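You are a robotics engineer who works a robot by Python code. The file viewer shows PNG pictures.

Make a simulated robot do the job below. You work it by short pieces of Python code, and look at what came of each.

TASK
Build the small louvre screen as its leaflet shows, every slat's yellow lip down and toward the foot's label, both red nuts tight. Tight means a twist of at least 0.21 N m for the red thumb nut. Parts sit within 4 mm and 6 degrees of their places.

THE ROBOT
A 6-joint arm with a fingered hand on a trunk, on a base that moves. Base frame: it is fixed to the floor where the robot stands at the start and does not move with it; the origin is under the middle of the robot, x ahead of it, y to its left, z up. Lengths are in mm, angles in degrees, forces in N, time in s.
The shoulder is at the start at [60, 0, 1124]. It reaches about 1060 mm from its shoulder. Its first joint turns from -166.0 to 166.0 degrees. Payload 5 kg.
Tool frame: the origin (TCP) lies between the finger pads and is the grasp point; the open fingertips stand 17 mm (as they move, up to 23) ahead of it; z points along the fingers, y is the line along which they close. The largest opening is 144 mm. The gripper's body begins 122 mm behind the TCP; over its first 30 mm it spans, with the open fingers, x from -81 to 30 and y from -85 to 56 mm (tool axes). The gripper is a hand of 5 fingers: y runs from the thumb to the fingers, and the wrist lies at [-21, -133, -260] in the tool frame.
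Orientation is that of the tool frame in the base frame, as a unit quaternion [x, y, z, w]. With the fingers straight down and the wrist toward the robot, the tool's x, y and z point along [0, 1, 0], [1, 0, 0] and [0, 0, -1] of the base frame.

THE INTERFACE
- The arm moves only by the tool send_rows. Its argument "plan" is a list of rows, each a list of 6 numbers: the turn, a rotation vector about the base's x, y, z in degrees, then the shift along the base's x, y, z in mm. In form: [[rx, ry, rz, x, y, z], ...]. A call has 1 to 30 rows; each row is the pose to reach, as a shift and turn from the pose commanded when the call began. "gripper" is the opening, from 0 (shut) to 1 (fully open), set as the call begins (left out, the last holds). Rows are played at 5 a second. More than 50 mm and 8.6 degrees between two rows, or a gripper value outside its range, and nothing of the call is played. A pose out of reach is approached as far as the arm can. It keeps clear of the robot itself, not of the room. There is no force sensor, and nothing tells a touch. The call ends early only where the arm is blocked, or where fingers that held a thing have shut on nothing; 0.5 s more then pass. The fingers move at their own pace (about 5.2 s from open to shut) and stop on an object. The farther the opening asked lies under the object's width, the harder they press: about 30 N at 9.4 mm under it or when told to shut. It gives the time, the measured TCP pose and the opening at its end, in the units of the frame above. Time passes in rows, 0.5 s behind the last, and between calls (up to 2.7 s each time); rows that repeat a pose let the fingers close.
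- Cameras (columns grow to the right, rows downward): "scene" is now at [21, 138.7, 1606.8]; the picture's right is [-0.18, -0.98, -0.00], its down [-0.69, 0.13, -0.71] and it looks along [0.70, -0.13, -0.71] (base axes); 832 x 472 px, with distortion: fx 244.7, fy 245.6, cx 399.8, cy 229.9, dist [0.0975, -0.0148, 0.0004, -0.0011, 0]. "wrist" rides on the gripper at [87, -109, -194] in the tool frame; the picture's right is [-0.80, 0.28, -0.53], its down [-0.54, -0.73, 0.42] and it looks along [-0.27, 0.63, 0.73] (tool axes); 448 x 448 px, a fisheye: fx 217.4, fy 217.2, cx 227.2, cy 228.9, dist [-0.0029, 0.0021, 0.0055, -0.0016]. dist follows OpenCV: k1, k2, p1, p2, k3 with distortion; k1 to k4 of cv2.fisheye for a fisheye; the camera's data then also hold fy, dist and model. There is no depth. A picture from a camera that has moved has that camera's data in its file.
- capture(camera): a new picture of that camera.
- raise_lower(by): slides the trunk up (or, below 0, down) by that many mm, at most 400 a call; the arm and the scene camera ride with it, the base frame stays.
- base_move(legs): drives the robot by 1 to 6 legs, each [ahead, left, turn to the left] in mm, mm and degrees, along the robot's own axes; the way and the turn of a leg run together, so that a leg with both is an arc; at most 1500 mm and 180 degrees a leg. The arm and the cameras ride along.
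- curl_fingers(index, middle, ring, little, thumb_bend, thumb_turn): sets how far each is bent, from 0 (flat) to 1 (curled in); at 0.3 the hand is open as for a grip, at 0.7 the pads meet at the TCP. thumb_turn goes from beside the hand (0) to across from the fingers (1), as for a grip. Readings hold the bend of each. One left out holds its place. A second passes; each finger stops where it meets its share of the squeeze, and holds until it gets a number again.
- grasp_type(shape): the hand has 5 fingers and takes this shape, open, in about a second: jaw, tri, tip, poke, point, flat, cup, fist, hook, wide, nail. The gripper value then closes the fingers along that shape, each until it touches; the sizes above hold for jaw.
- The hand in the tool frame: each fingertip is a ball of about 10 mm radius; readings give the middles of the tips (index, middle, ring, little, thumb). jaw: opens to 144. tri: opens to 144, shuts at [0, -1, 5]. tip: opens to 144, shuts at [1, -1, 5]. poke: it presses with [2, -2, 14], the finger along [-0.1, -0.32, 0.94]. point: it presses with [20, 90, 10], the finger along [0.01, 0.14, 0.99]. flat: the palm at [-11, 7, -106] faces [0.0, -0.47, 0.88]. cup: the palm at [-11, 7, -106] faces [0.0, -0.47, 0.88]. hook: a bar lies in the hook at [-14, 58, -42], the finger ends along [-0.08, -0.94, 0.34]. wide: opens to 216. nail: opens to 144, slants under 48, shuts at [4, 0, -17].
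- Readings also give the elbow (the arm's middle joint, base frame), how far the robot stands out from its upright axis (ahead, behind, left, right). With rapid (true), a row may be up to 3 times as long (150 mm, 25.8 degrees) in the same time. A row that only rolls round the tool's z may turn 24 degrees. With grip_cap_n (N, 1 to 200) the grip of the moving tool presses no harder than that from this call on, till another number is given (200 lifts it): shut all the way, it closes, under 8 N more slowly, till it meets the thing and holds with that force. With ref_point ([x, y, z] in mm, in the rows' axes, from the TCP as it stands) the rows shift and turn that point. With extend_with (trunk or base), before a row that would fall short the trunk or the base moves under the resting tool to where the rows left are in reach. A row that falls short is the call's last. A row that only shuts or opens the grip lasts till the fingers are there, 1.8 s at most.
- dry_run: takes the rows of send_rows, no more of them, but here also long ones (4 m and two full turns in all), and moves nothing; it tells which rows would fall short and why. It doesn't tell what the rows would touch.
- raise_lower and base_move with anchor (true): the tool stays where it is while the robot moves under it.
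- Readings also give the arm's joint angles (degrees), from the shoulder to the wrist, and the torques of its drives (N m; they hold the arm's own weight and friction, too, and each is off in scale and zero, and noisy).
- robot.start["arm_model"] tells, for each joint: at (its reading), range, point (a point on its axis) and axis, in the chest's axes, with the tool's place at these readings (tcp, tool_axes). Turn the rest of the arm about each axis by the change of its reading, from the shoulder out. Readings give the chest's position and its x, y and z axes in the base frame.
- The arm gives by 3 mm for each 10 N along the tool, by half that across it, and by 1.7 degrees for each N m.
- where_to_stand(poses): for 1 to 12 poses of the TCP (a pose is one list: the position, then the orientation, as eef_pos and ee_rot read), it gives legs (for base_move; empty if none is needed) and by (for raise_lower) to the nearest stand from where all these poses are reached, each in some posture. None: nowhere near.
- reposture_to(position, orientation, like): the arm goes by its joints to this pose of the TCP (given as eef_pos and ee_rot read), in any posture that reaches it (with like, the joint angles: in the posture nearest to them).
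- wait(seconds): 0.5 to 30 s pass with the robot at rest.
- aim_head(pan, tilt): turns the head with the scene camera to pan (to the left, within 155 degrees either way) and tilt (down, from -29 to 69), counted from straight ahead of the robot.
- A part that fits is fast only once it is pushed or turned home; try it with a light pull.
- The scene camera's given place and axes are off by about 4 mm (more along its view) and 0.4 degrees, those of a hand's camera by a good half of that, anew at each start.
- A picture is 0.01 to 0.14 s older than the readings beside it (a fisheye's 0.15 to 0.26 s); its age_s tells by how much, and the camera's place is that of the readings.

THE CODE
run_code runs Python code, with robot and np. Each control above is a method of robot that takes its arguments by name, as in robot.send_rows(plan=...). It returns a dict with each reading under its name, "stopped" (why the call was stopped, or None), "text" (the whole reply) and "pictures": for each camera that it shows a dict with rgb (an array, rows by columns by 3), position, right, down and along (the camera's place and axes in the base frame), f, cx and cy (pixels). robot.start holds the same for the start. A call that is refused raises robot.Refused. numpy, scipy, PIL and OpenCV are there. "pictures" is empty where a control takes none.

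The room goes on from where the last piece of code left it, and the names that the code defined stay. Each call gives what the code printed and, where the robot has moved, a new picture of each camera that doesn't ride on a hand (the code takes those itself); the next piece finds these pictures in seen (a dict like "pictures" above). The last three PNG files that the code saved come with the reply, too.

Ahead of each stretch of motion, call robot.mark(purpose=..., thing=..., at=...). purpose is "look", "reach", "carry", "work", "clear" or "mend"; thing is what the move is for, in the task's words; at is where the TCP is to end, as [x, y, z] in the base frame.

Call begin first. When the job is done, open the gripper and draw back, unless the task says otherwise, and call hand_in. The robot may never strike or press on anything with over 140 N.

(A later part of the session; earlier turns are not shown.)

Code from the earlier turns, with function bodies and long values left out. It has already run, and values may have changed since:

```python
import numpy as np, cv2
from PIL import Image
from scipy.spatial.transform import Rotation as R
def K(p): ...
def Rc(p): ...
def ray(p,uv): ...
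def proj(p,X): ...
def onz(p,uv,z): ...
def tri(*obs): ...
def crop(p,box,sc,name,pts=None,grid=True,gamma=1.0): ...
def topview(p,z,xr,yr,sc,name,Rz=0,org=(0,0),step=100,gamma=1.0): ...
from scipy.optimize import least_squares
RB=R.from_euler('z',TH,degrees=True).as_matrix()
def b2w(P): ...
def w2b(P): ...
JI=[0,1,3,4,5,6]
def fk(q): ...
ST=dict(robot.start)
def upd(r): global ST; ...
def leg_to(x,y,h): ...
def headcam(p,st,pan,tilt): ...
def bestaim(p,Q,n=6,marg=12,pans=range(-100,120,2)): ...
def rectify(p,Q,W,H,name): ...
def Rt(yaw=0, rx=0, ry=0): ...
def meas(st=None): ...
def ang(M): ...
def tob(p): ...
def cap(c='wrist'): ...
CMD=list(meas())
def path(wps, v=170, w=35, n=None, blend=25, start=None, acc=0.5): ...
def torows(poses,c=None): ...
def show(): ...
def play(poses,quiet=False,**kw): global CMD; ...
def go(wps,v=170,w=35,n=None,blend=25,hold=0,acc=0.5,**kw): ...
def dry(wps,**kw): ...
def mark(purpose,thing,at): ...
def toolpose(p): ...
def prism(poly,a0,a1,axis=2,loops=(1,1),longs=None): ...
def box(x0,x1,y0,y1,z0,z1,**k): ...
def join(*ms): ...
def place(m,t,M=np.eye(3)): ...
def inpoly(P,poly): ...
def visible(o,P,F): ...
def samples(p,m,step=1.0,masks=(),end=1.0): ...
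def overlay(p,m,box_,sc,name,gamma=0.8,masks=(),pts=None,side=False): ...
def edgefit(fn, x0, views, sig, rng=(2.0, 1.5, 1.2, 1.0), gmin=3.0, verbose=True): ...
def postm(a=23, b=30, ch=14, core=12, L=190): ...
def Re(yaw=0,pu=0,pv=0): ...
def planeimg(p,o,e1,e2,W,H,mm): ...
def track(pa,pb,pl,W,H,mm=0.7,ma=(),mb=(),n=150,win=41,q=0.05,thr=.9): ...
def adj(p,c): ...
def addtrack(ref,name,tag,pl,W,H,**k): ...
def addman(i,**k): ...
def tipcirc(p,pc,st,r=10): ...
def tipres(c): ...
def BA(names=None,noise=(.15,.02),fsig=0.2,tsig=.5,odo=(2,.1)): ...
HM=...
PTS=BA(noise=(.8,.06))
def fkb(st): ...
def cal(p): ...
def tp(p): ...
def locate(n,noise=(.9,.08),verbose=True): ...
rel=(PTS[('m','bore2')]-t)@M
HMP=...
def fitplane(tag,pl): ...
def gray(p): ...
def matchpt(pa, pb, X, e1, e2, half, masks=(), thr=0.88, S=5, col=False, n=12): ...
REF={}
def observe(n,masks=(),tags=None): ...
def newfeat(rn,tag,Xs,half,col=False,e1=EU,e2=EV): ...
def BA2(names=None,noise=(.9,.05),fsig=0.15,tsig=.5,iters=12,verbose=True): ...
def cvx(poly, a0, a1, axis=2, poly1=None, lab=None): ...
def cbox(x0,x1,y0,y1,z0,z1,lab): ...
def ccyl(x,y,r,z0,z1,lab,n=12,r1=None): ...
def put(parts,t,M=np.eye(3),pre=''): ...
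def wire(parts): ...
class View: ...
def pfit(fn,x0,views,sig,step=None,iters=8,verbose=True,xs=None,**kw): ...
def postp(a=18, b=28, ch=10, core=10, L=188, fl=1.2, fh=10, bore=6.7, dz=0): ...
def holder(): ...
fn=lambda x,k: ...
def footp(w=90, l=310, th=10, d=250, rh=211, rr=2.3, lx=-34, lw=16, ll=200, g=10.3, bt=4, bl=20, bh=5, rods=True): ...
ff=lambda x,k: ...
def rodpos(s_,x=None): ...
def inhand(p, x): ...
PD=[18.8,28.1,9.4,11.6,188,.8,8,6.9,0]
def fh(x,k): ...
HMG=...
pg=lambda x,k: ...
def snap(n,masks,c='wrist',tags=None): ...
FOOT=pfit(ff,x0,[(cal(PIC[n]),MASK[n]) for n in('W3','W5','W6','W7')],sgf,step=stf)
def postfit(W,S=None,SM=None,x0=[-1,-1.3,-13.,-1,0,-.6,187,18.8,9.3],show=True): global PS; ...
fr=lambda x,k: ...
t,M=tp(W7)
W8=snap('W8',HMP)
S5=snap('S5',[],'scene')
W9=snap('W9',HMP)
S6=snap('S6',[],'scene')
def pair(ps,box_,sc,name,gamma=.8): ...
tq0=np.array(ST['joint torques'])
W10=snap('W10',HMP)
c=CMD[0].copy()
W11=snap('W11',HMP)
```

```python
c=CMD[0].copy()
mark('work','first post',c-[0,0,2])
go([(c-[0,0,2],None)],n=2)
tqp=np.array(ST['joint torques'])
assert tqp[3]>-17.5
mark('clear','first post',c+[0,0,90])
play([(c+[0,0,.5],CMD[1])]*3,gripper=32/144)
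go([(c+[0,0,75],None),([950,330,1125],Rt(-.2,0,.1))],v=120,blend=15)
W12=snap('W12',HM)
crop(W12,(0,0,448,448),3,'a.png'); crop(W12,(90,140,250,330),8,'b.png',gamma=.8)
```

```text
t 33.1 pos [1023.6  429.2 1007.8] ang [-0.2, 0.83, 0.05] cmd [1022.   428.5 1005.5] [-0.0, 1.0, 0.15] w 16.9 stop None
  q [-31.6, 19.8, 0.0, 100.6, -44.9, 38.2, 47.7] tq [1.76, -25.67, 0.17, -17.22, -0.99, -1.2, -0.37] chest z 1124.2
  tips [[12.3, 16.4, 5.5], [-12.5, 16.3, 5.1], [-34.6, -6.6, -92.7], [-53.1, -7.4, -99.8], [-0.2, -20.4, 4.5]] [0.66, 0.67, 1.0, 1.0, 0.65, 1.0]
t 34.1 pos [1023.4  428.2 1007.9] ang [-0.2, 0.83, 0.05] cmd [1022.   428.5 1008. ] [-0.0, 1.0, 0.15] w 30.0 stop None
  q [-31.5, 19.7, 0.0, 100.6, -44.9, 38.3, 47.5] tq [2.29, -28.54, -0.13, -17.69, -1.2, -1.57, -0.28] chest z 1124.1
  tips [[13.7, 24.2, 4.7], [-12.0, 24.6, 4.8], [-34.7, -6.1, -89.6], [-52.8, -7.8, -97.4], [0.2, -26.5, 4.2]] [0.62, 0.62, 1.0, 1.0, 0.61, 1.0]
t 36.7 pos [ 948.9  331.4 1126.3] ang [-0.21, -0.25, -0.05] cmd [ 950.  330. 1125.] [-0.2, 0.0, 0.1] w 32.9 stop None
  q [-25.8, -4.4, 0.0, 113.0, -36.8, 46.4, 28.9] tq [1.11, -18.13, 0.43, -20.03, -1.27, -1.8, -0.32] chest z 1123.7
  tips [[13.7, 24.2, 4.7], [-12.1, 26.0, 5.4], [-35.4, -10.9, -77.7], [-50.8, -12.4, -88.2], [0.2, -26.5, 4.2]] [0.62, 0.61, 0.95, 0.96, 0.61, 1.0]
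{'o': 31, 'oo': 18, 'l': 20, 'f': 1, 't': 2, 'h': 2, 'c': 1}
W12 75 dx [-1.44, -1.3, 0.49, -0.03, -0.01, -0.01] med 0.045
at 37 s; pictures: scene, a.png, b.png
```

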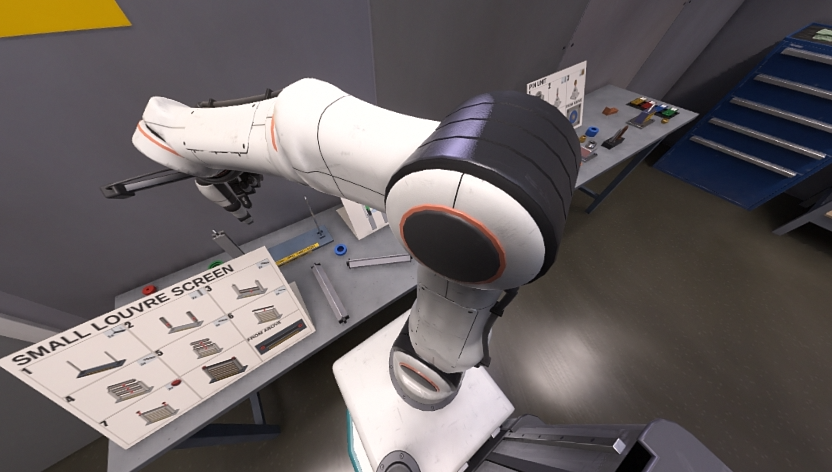

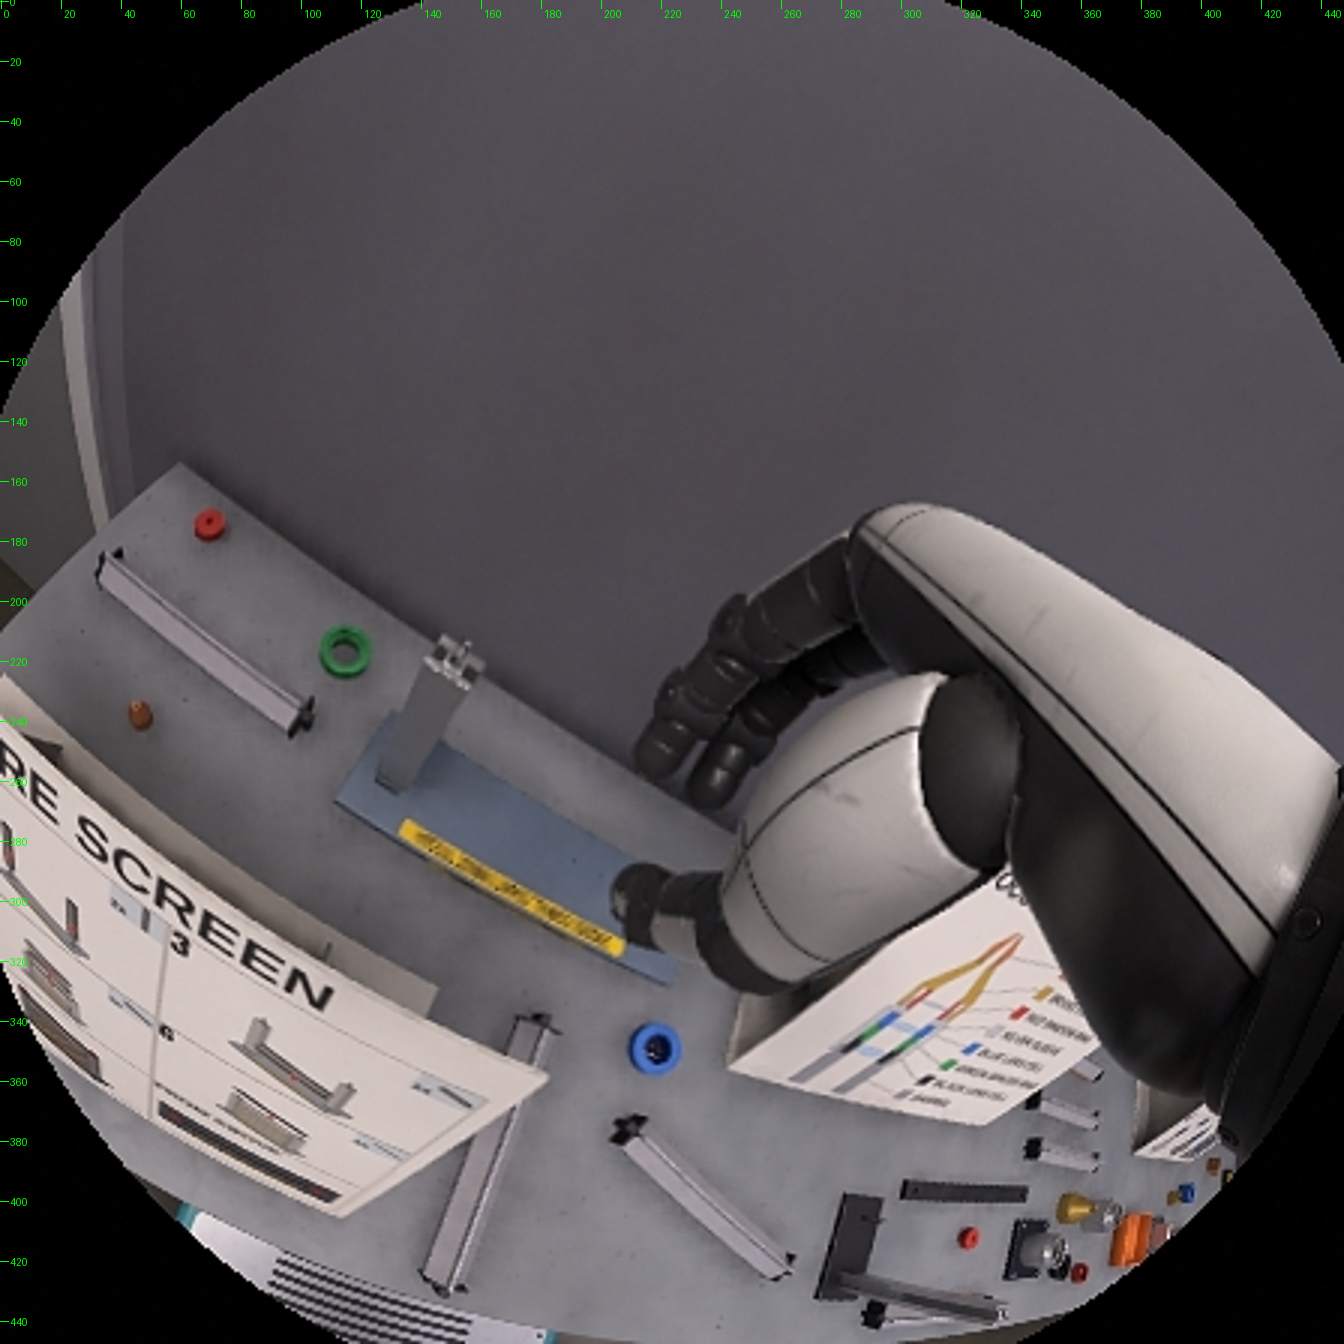

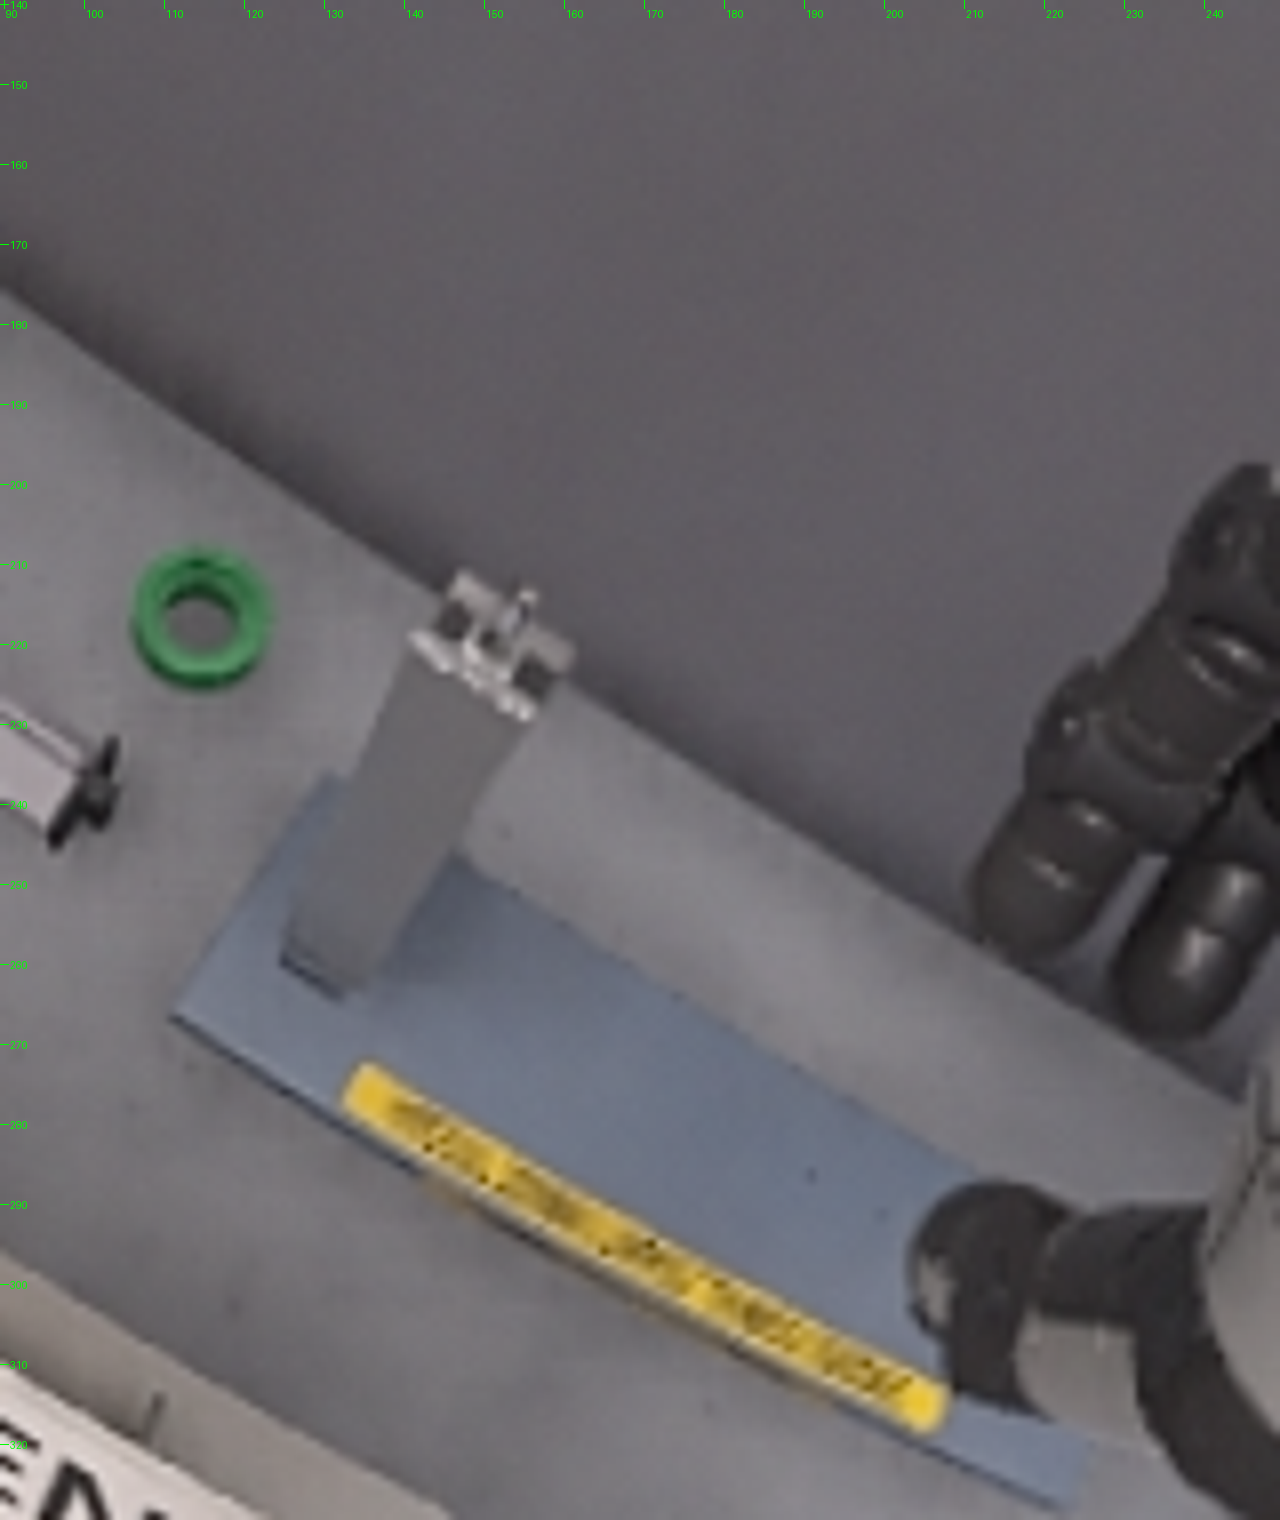

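```python
PB=PTS[('m','bore')].copy(); print(PB)
for i in [i for i in REF if i[0]=='h' and PTS[i][2]>1000]: REF.pop(i)
g=np.array([PB[0]+.5,PB[1]-.6,1001.8])
mark('reach','second post',g)
ps=path([(g+[25,55,75],None),(g+[0,0,48],None),(g+[0,0,30],None)],v=190,blend=12)
ps+=path([(g,None)],v=60,start=ps[-1],acc=.3)
play(ps)
W13=snap('W13',HM); t,M=tp(W13); rel=(PB-t)@M; print(rel)
crop(W13,(140,215,270,350),10,'a.png',gamma=.8,pts=proj(cal(W13),PB))
```

```text
[ 737.  -149.9 1014.8]
time_s: 40.0
eef_pos: [789.5, -188.0, 1088.4]
ee_rot: [0.794, 0.607, 0.0, 0.001]
width: 32.9
shape: tri
bend: [0.62, 0.61, 0.95, 0.96, 0.61, 1.0]
fingertips: [[13.7, 24.2, 4.7], [-12.1, 26.0, 5.4], [-35.4, -10.9, -77.7], [-50.8, -12.4, -88.2], [0.2, -26.5, 4.2]]
joint angles: [28.2, -28.2, 0.0, 138.4, 14.5, 45.3, -55.5]
joint torques: [1.51, -7.86, 0.14, -19.08, 0.85, -1.28, -0.3]
elbow: [361.0, 96.3, 1453.6]
out of reach, approached as far as the arm can: row 11 (row 11: the arm would meet the robot's body; short by 7.0 mm and 0.0 degrees)
joints allow a turn about the tool's z of: [0.0, 0.0]
trunk travel left (down, up): [-533.0, 57.0]
robot x, y, heading: [399.5, 20.1, -14.8]
stands out: [509.0, 319.0, 319.0, 319.0]
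chest position: [403.2, 23.4, 1124.1]
chest axes: [[0.9674, -0.2533, 0.0], [0.2533, 0.9674, -0.0003], [0.0001, 0.0002, 1.0]]
head pan, tilt: [-33.9, 52.0]
t 40.0 pos [ 811.3   22.7 1088.4] ang [-0.21, -0.09, -0.07] cmd [ 737.5 -150.5 1001.8] [-0.2, 0.0, 0.1] w 32.9 stop None
  q [28.2, -28.2, 0.0, 138.4, 14.5, 45.3, -55.5] tq [1.51, -7.86, 0.14, -19.08, 0.85, -1.28, -0.3] chest z 1124.1
  tips [[13.7, 24.2, 4.7], [-12.1, 26.0, 5.4], [-35.4, -10.9, -77.7], [-50.8, -12.4, -88.2], [0.2, -26.5, 4.2]] [0.62, 0.61, 0.95, 0.96, 0.61, 1.0]
Traceback (most recent call last):
  File "code37", line 8, in <module>
    play(ps)
    ~~~~^^^^
  File "code9", line 70, in play
    print(r['text']); show(); raise RuntimeError('stopped')
                              ^^^^^^^^^^^^^^^^^^^^^^^^^^^^^
RuntimeError: stopped
at 40 s; pictures: scene
```

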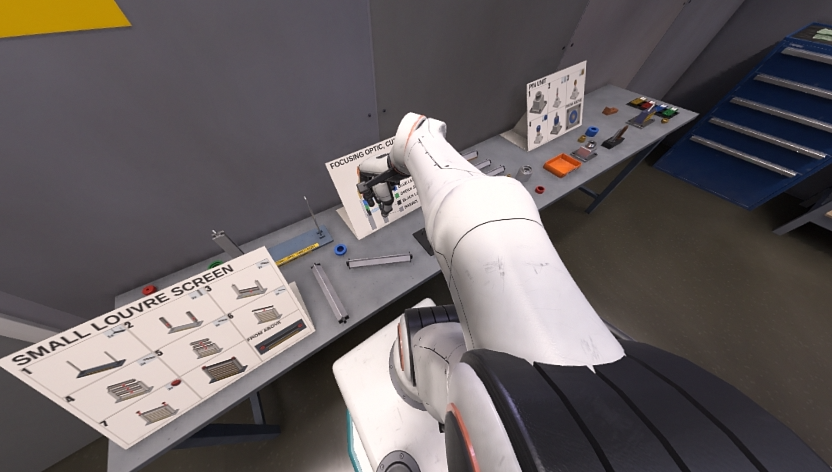

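```python
import re, ast
def drytips(rows):
    t=robot.dry_run(plan=rows)['text']; return np.array(ast.literal_eval(re.search(r'\(base frame\): (\[\[.*\]\])',t).group(1))),t
def cmdpos(M,n=6):
    rs=np.random.RandomState(0); out=[]
    for k in range(n):
        d=np.array([5,0,0])+(k/n+np.array([0,.3,.6]))%1; T,_=drytips([[0,0,0,*d.tolist()]]); out.append((w2b(T-d)-np.array(ST['fingertips'])@M.T).mean(0))
    return np.mean(out,0)
print(ps[9][0],ps[10][0],cmdpos(CMD[1]),meas()[0])
CMD=[cmdpos(CMD[1]),CMD[1]]
def check(poses):
    k=np.unique(np.linspace(0,len(poses)-1,30).round().astype(int)); t=robot.dry_run(plan=torows([poses[i] for i in k]))['text']
    ok=t.startswith('every row is in reach')
    if not ok: print(t)
    return ok
ps=path([([808,-50,1078],None),([775,-125,1062],None),(g+[0,0,48],None),(g+[0,0,30],None)],v=130,blend=15)
ps+=path([(g,None)],v=60,start=ps[-1],acc=.3)
print(check(ps))
```

```text
[ 825.    46.3 1092.9] [ 810.5   13.6 1089.2] [ 813.    21.2 1090.7] [ 811.3   22.7 1088.4]
would fall short: row 1, 2, 3, 4, 5, 6, 7, 8, 9, 10, 11, 12, 13, 14, 15, 16 (row 1: the arm would meet the robot's body; short by 3.0 mm and 0.0 degrees; another posture of the arm reaches the last pose; with extend_with the robot looks for a place from which the rows are in reach)
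fingertips at the last pose, as now bent (base frame): [[701.0, -330.0, 997.0], [695.0, -355.0, 997.0], [654.0, -367.0, 1080.0], [648.0, -382.0, 1090.0], [647.0, -329.0, 998.0]]
False
at 40 s; pictures: scene
```

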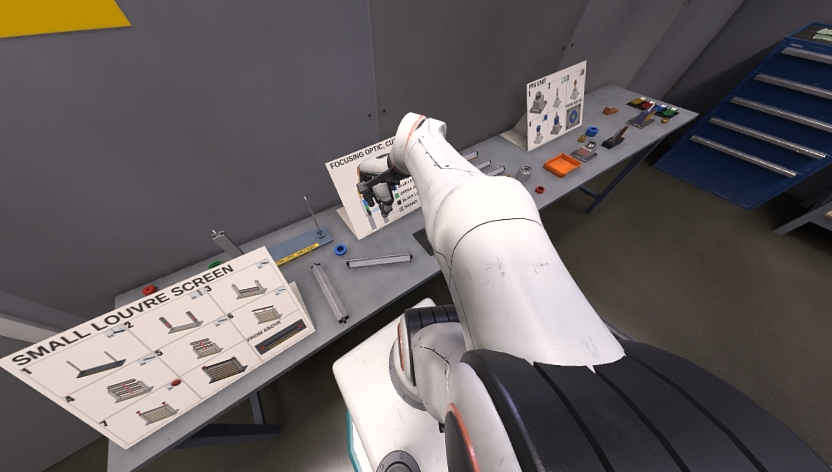

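```python
def ik(t,M,q,st=None,dz=0,shift=(0,0,0)):
    st=st or ST; C=RB.T@np.array(st['chest axes']).T; o=w2b(st['chest position'])+[0,0,dz]+np.array(shift); t=C.T@(t-o); M=C.T@M
    def res(x):
        qq=np.zeros(7); qq[JI]=x; a,b,_=fk(qq); return np.r_[a-t,3*R.from_matrix(b@M.T).as_rotvec(degrees=True)]
    s_=least_squares(res,np.array(q)[JI],method='lm'); qq=np.zeros(7); qq[JI]=s_.x
    return qq,np.abs(s_.fun).max(),fk(qq)[2]@C.T+o
def iks(poses,every=3,q=None,**k):
    q=np.array(ST['joint angles']) if q is None else q
    for i,(t,M) in enumerate(poses):
        q,e,P=ik(t,M,q,**k)
        if i%every==0 or i==len(poses)-1: print(t,ang(M),q[JI],round(e,1),'elbow',P[2],'wrist',P[4])
    return q
for wp in([[835,0,1085],[830,-60,1078],[790,-130,1062]],[[850,0,1085],[845,-70,1078],[795,-140,1062]]):
    ps=path([(w,None) for w in wp]+[(g+[0,0,48],None),(g+[0,0,30],None)],v=130,blend=20)
    ps+=path([(g,None)],v=60,start=ps[-1],acc=.3)
    if check(ps): break
print(wp); iks(ps)
```

```text
[[835, 0, 1085], [830, -60, 1078], [790, -130, 1062]]
[ 816.2   18.1 1089.9] [-0.2  0.   0.1] [ 29.2 -26.7 137.4  15.5  45.6 -57.3] 0.0 elbow [ 334.5  189.1 1457.7] wrist [ 682.8   -3.2 1350. ]
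[ 832.3  -32.9 1081.2] [-0.2  0.   0.1] [ 36.  -18.7 132.7  21.5  46.  -68.5] 0.0 elbow [ 381.2  173.7 1471.8] wrist [ 698.9  -54.2 1341.3]
[ 808.   -98.5 1069.2] [-0.2  0.   0.1] [ 47.4 -13.5 130.1  26.3  50.9 -84.7] 0.0 elbow [ 412.7  162.  1477.3] wrist [ 674.6 -119.8 1329.4]
[ 757.6 -142.6 1054.5] [-0.2  0.   0.1] [ 58.6 -11.7 130.7  28.1  56.6 -99. ] 0.0 elbow [ 425.5  157.8 1478.6] wrist [ 624.2 -163.9 1314.6]
[ 737.5 -150.5 1031.8] [-0.2  0.   0.1] [  62.2  -10.5  133.    30.6   56.1 -105.1] 0.0 elbow [ 431.   152.  1479.2] wrist [ 604.1 -171.8 1292. ]
[ 737.5 -150.5 1012. ] [-0.2  0.   0.1] [  62.2   -8.7  134.5   33.6   53.4 -107.6] 0.0 elbow [ 436.3  142.2 1479.9] wrist [ 604.1 -171.8 1272.2]
[ 737.5 -150.5 1001.8] [-0.2  0.   0.1] [  62.2   -7.7  135.2   35.3   52.1 -108.9] 0.0 elbow [ 439.2  136.6 1480.1] wrist [ 604.1 -171.8 1262. ]
at 40 s; pictures: scene
```

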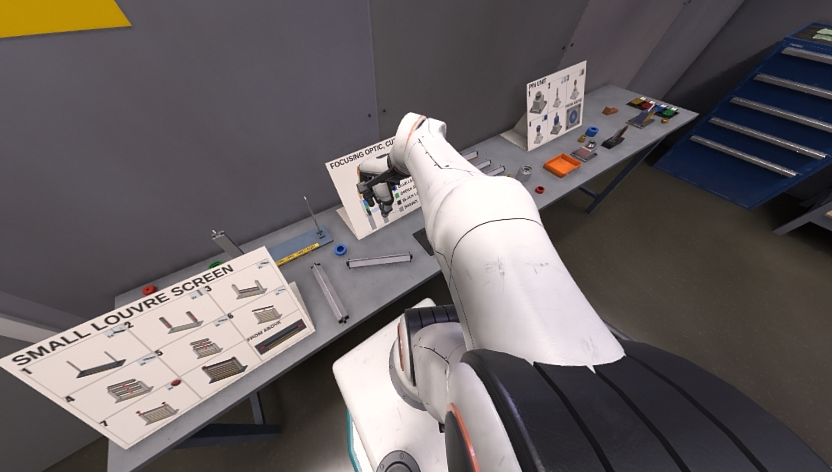

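```python
_play=play
def play(poses,quiet=False,chk=True,**kw):
    if chk and not check(poses): raise RuntimeError('path not in reach; nothing moved')
    return _play(poses,quiet,**kw)
play(ps)
W13=snap('W13',HM); t,M=tp(W13); rel=(PB-t)@M; print(rel,cmdpos(CMD[1]))
crop(W13,(140,215,270,350),10,'a.png',gamma=.8,pts=proj(cal(W13),PB))
```

```text
t 44.2 pos [ 737.6 -152.3 1002.3] ang [-0.21, -0.09, -0.07] cmd [ 737.5 -150.5 1001.8] [-0.2, 0.0, 0.1] w 32.9 stop None
  q [62.1, -8.0, 0.0, 135.3, 35.4, 51.9, -108.9] tq [1.6, -14.54, 0.38, -16.18, 1.6, 0.5, -0.23] chest z 1124.1
  tips [[13.7, 24.2, 4.7], [-12.1, 26.0, 5.4], [-35.4, -10.9, -77.7], [-50.8, -12.4, -88.2], [0.2, -26.5, 4.2]] [0.62, 0.61, 0.95, 0.96, 0.61, 1.0]
{'o': 52, 'oo': 31, 'f': 2, 't': 1, 'h': 3, 'c': 1}
W13 90 dx [-0.52, 0.78, 0.01, -0.01, -0.06, -0.06] med 0.025
[  2.9   0.4 -11.8] [ 737.6 -150.5 1001.9]
at 44 s; pictures: scene, a.png
```

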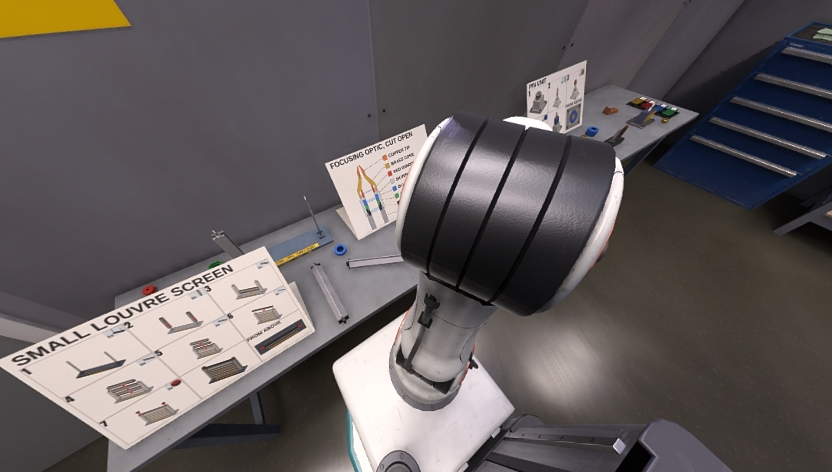

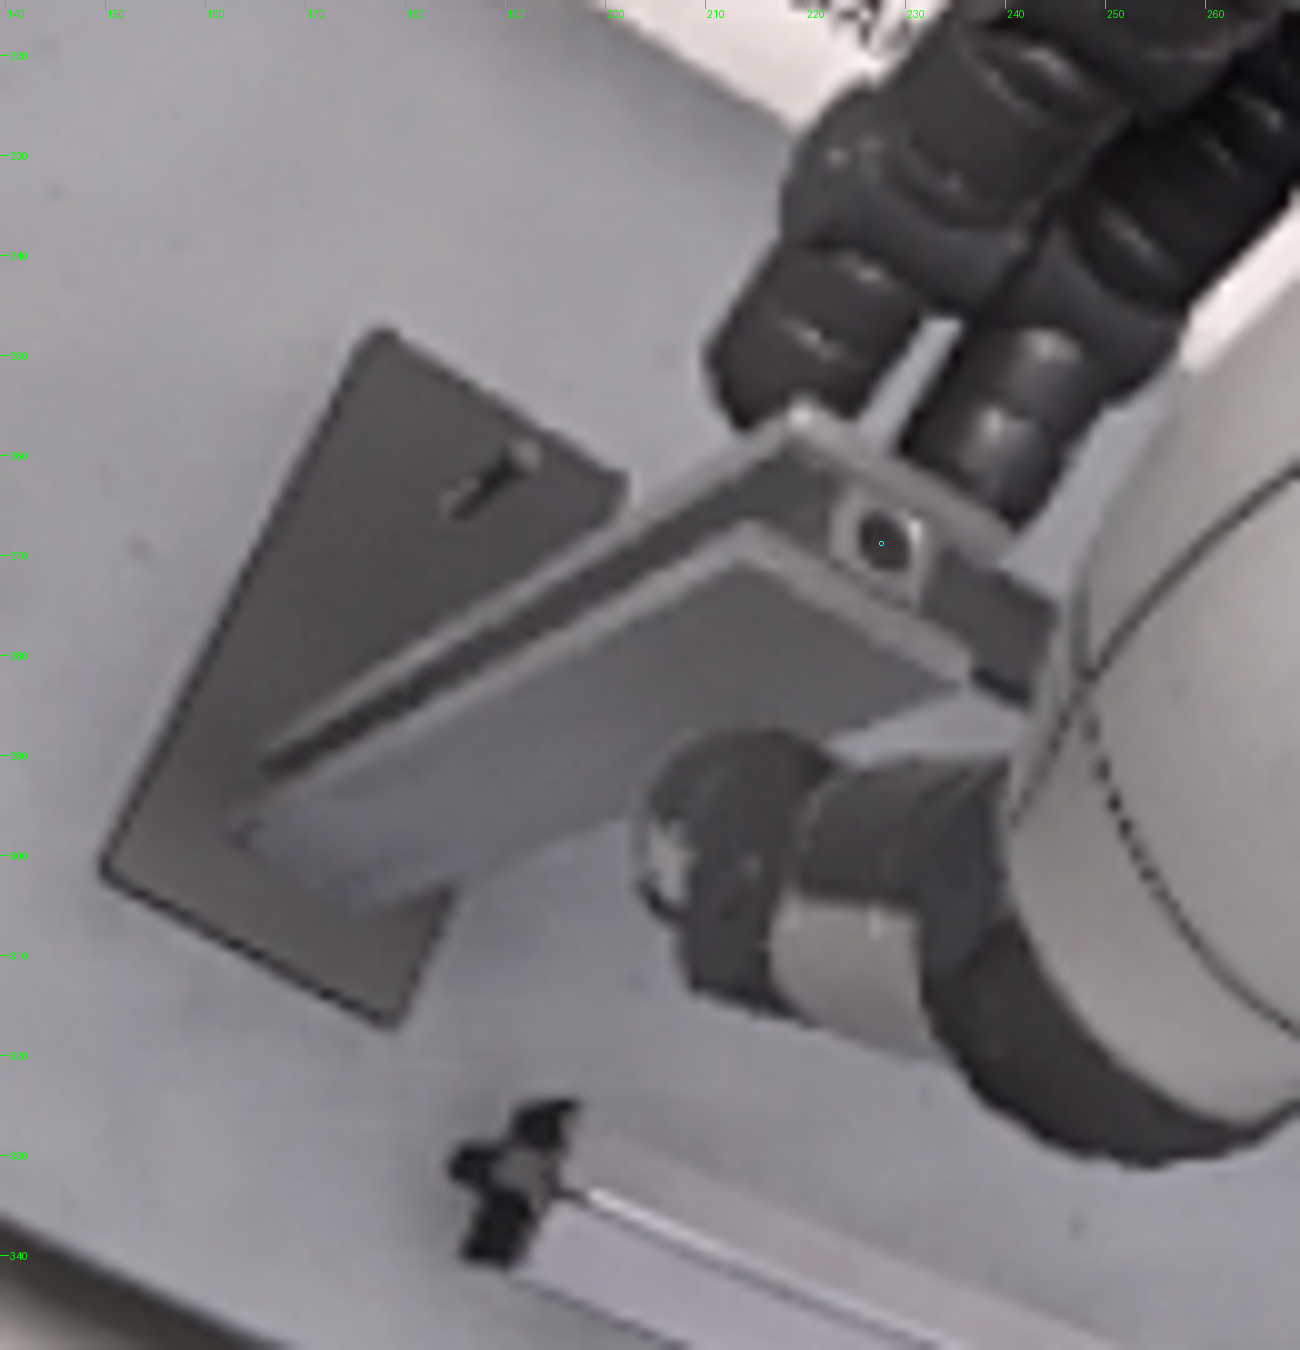

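```python
tg=CMD[0]+CMD[1]@np.array([2.8,1.5,1.0])
play([(tg,CMD[1])],gripper=26/144,quiet=True)
play([(tg,CMD[1])]*3,gripper=0,grip_cap_n=16)
assert 14<ST['width']<20
W14=snap('W14',HMP); t,M=tp(W14); print('top',(PB-t)@M,'bottom',(np.array([737.15,-149.8,828.5])-t)@M)
mark('carry','second post',[1019,179,1008])
Mg=Rt(0,.2,.1); BOT=np.array([-.5,.3,173.])
tg=rodpos(-1)+[0,0,9]-Mg@BOT-[0,.8,0]
c=CMD[0].copy()
ps=path([(c+[0,0,60],None),([810,-120,1150],None),([915,40,1240],Mg),(tg+[-15,-20,45],Mg),(tg+[0,0,28],Mg),(tg+[0,0,14],Mg)],v=150,blend=14,acc=.8)
ps+=path([(tg,None)],v=30,start=ps[-1],acc=.3); print(len(ps))
play(ps)
W15=snap('W15',HMP); S7=snap('S7',[],'scene')
print(tp(W15)[0]-CMD[0],ang(tp(W15)[1]).round(2).tolist())
crop(W15,(110,230,270,360),10,'a.png',gamma=.8); crop(S7,(240,110,350,250),10,'b.png',gamma=.8)
```

```text
t 46.5 pos [ 737.7 -148.2 1000. ] ang [-0.21, -0.09, -0.07] cmd [ 739.  -147.7 1000.8] [-0.2, 0.0, 0.1] w 19.0 stop None
  q [61.7, -8.2, 0.0, 135.8, 35.7, 51.4, -108.8] tq [1.53, -14.21, 0.36, -16.6, 1.68, 0.55, -0.18] chest z 1124.0
  tips [[11.8, 19.0, 4.8], [-11.3, 17.7, 4.9], [-35.1, -9.1, -89.1], [-51.9, -8.6, -97.6], [-0.2, -16.1, 2.4]] [0.65, 0.66, 1.0, 1.0, 0.65, 1.0]
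{'o': 53, 'oo': 31, 'f': 2, 't': 1, 'h': 1, 'c': 1}
W14 89 dx [0.63, 0.32, -0.24, 0.03, -0.1, 0.11] med 0.03
top [ -0.2  -0.5 -13.3] bottom [  0.1  -0.5 173. ]
28
t 53.3 pos [1017.9  177.  1223.8] ang [0.21, 0.16, -0.02] cmd [1018.3  178.  1224.5] [0.0, 0.2, 0.1] w 18.9 stop None
  q [-3.4, -1.5, 0.0, 96.0, -18.0, 56.8, -10.3] tq [1.38, -22.4, -0.11, -21.33, -0.35, -2.13, -0.27] chest z 1124.1
  tips [[11.8, 19.0, 4.8], [-11.3, 17.7, 4.9], [-34.5, -7.4, -92.8], [-52.4, -6.5, -99.7], [-0.7, -17.7, 3.5]] [0.66, 0.66, 1.0, 1.0, 0.65, 1.0]
{'o': 77, 'oo': 52, 'f': 2, 't': 1, 'h': 2, 'c': 1}
W15 135 dx [0.8, -0.71, 0.23, 0.03, 0.0, -0.04] med 0.047
{'o': 16, 'oo': 10, 'l': 38, 'f': 1, 'c': 1}
S7 66 dx [0.1, 0.15, -0.03, -0.01, 0.01, 0.0] med 0.022
[ 0.5 -0.7  0.5] [0.15, 0.14, 0.01]
at 53 s; pictures: scene, a.png, b.png
```

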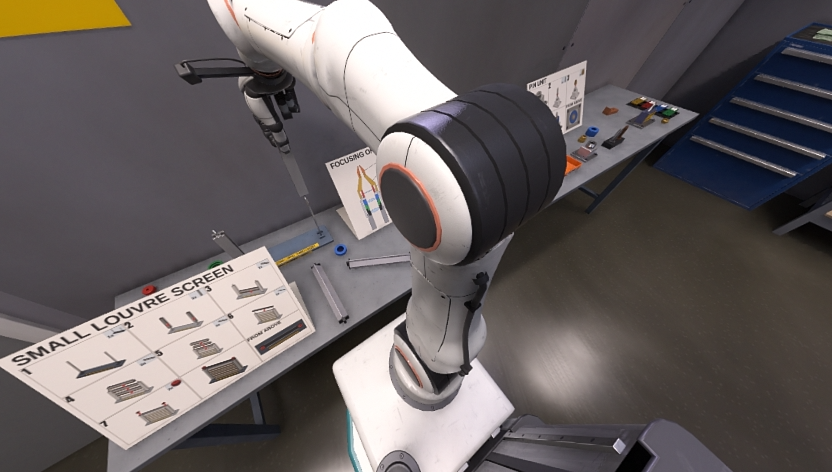

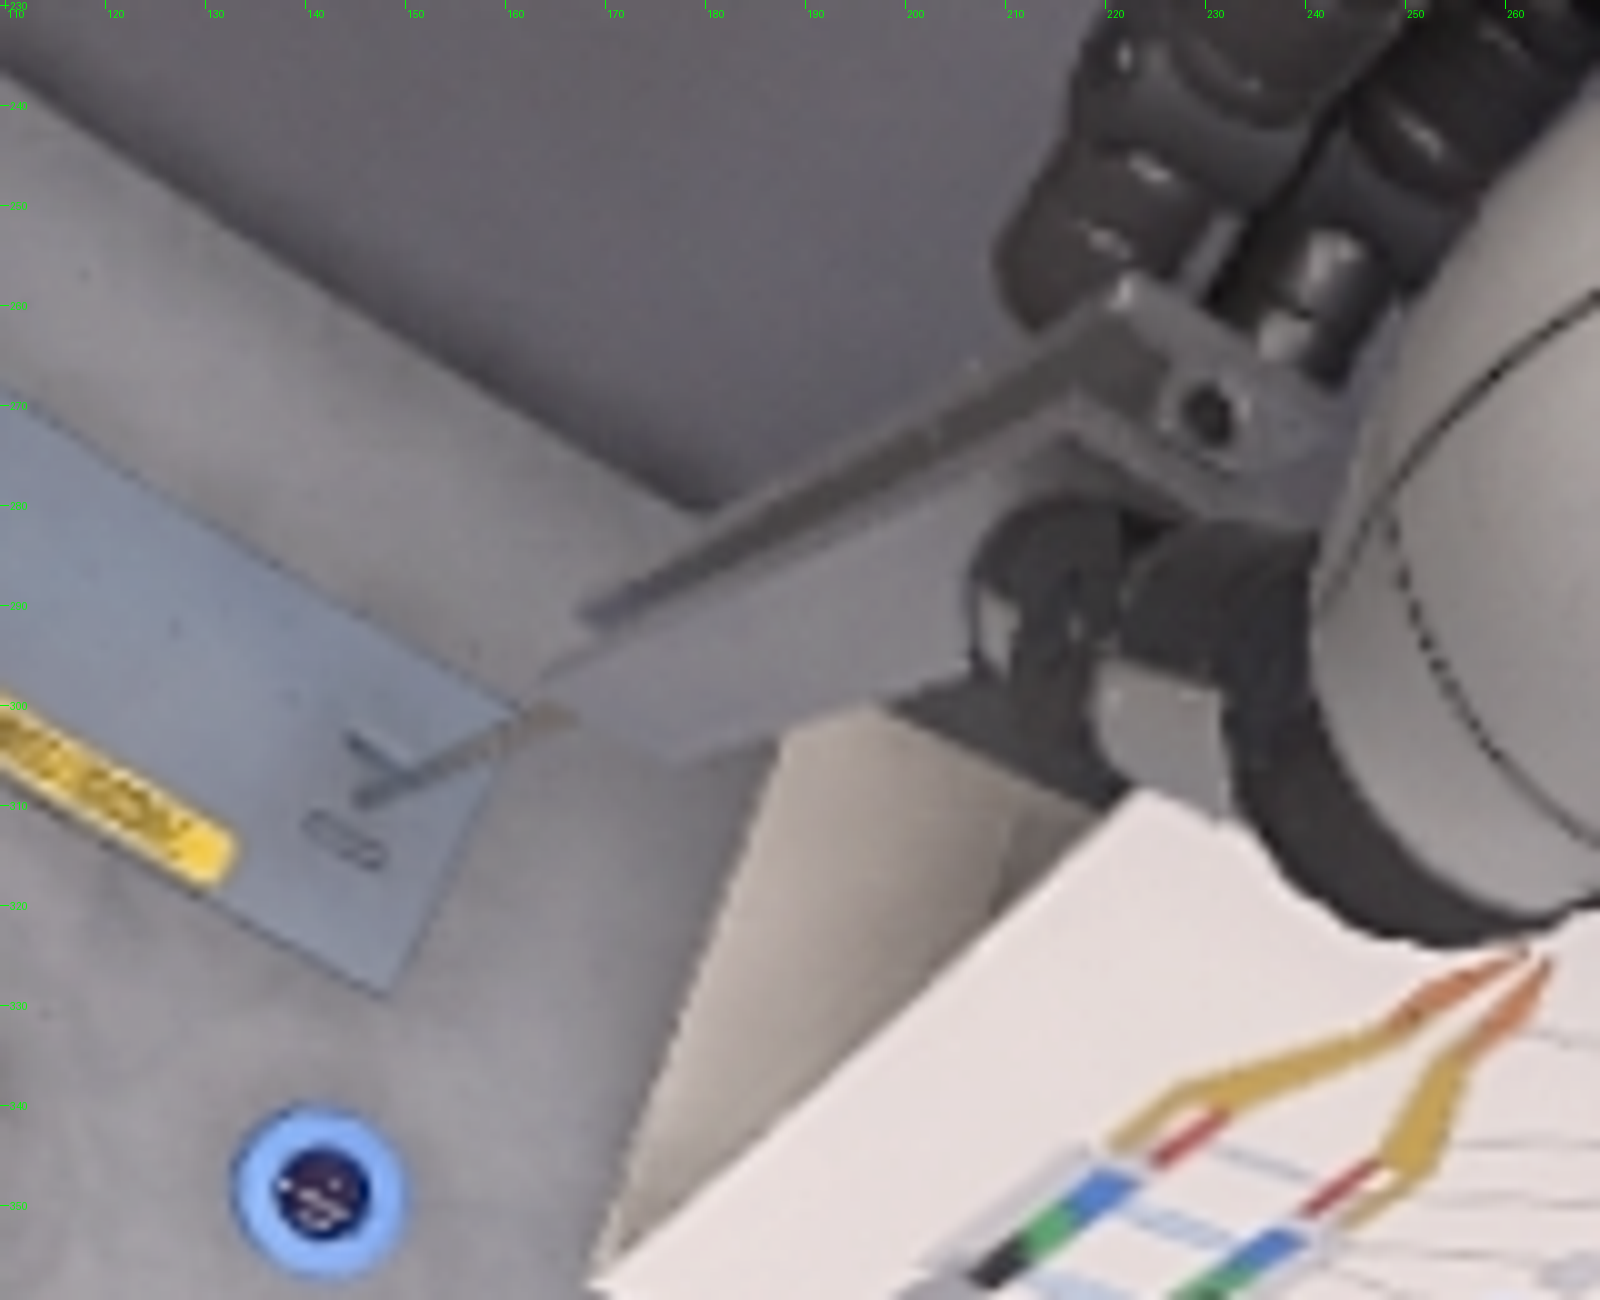

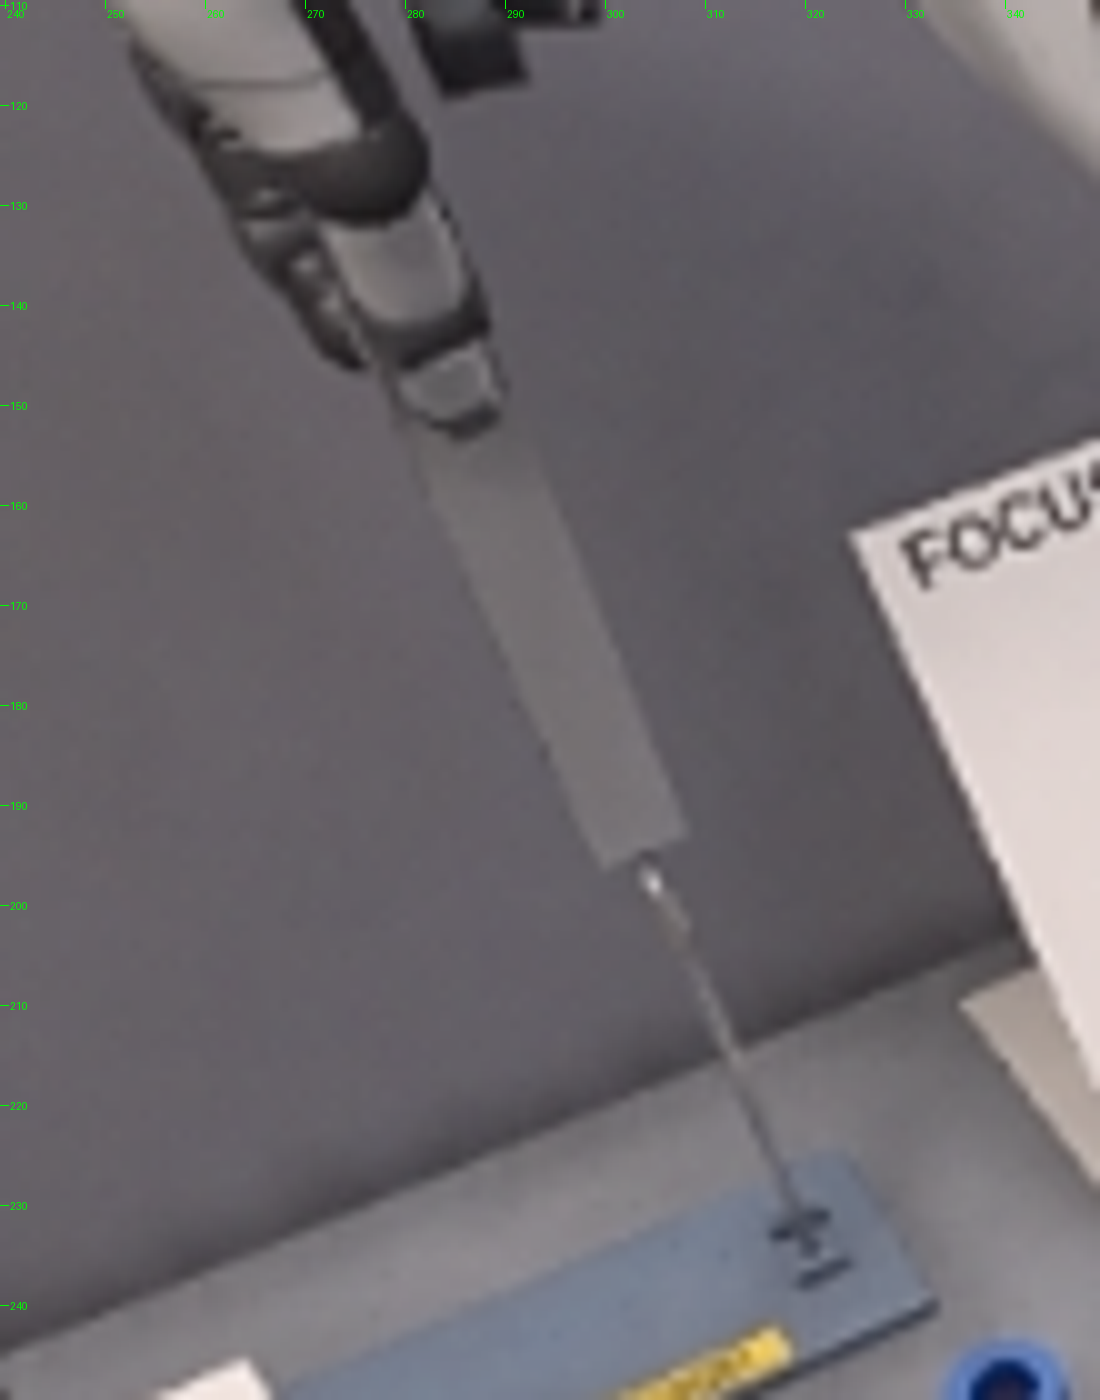

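```python
HMG_=HMG
HMG=[[(206,252),(216,228),(250,190),(290,165),(448,240),(448,400),(330,340),(255,329),(185,315),(185,301),(202,294),(202,286),(209,277),(216,275),(225,281),(232,281),(232,276),(239,272),(225,260),(221,258),(211,265)],[(150,298),(163,298),(168,302),(165,306),(150,310)]]
SM=[[(240,100),(320,100),(305,150),(270,163)],[(301,195),(306,193),(312,205),(304,208)]]
xh,b=postfit(W15,x0=[-.4,0,-12.5,-.5,0,-.3,186,18.8,9.3]); pfit.V[0].img(12).save('a.png')
xh2,b2=postfit(W15,S7,SM,x0=[-.4,0,-12.5,-.5,0,-.3,186,18.8,9.3])
PD[4]=186
def asm(x,posts=(1,)):
    P=put(footp(*FOOT[4:]),x[:3],Re(x[3]),'A')
    for s_ in posts: P+=put(postp(*PD),x[:3]+Re(x[3])@[0,s_*125,0],Re(x[3]),'P%d'%s_)
    return P
for p in(W15,W12):
    x=pfit(lambda x,k:asm(x),FOOT[:4],[(cal(p),HMP if p is W15 else HM)],[3,3,0,1],step=[.5,.5,.5,.2]); print(rodpos(-1,np.r_[x,FOOT[4:]]),rodpos(1,np.r_[x,FOOT[4:]]))
    if p is W15: pfit.V[0].img(12).save('b.png')
xr=pfit(fr,rodpos(-1),[(cal(S7),[[(290,180),(315,180),(310,194),(298,198)]])],[0,2,0])
print(rodpos(-1))
```

```text
pfit [-1.03, -0.08, -11.45, -0.03, 0.21, -0.79, 186.0, 18.8, 9.3] 
  sd [0.09, 0.12, 0.18, 0.28, 0.06, 0.07, 0.0, 0.0, 0.0] cost [0.261] it 7
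  bottom in tool [-0.37, 2.48, 174.54] bench [1020.84, 177.01, 1050.42] axis tilt [-0.64, -0.22] yaw 0.12
pfit [-0.58, -0.71, -12.56, -0.11, 0.29, -0.7, 186.0, 18.8, 9.3] 
  sd [0.1, 0.13, 0.21, 0.26, 0.06, 0.07, 0.0, 0.0, 0.0] cost [0.264, 0.073] it 10
  bottom in tool [0.34, 1.56, 173.43] bench [1019.93, 177.71, 1051.53] axis tilt [-0.55, -0.3] yaw 0.04
pfit [1019.29, 303.11, 835.99, -0.61] 
  sd [0.03, 0.08, 0.0, 0.02] cost [0.506] it 3
[1017.9  178.2 1042.5] [1020.6  428.  1042.5]
pfit [1019.53, 303.39, 835.99, -0.58] 
  sd [0.04, 0.06, 0.0, 0.02] cost [0.422] it 2
[1018.3  178.5 1042.5] [1020.8  428.3 1042.5]
pfit [1018.03, 178.24, 1042.46] 
  sd [0.0, 0.21, 0.0] cost [0.575] it 2
[1018.   178.6 1042.5]
at 53 s; pictures: a.png, b.png
```

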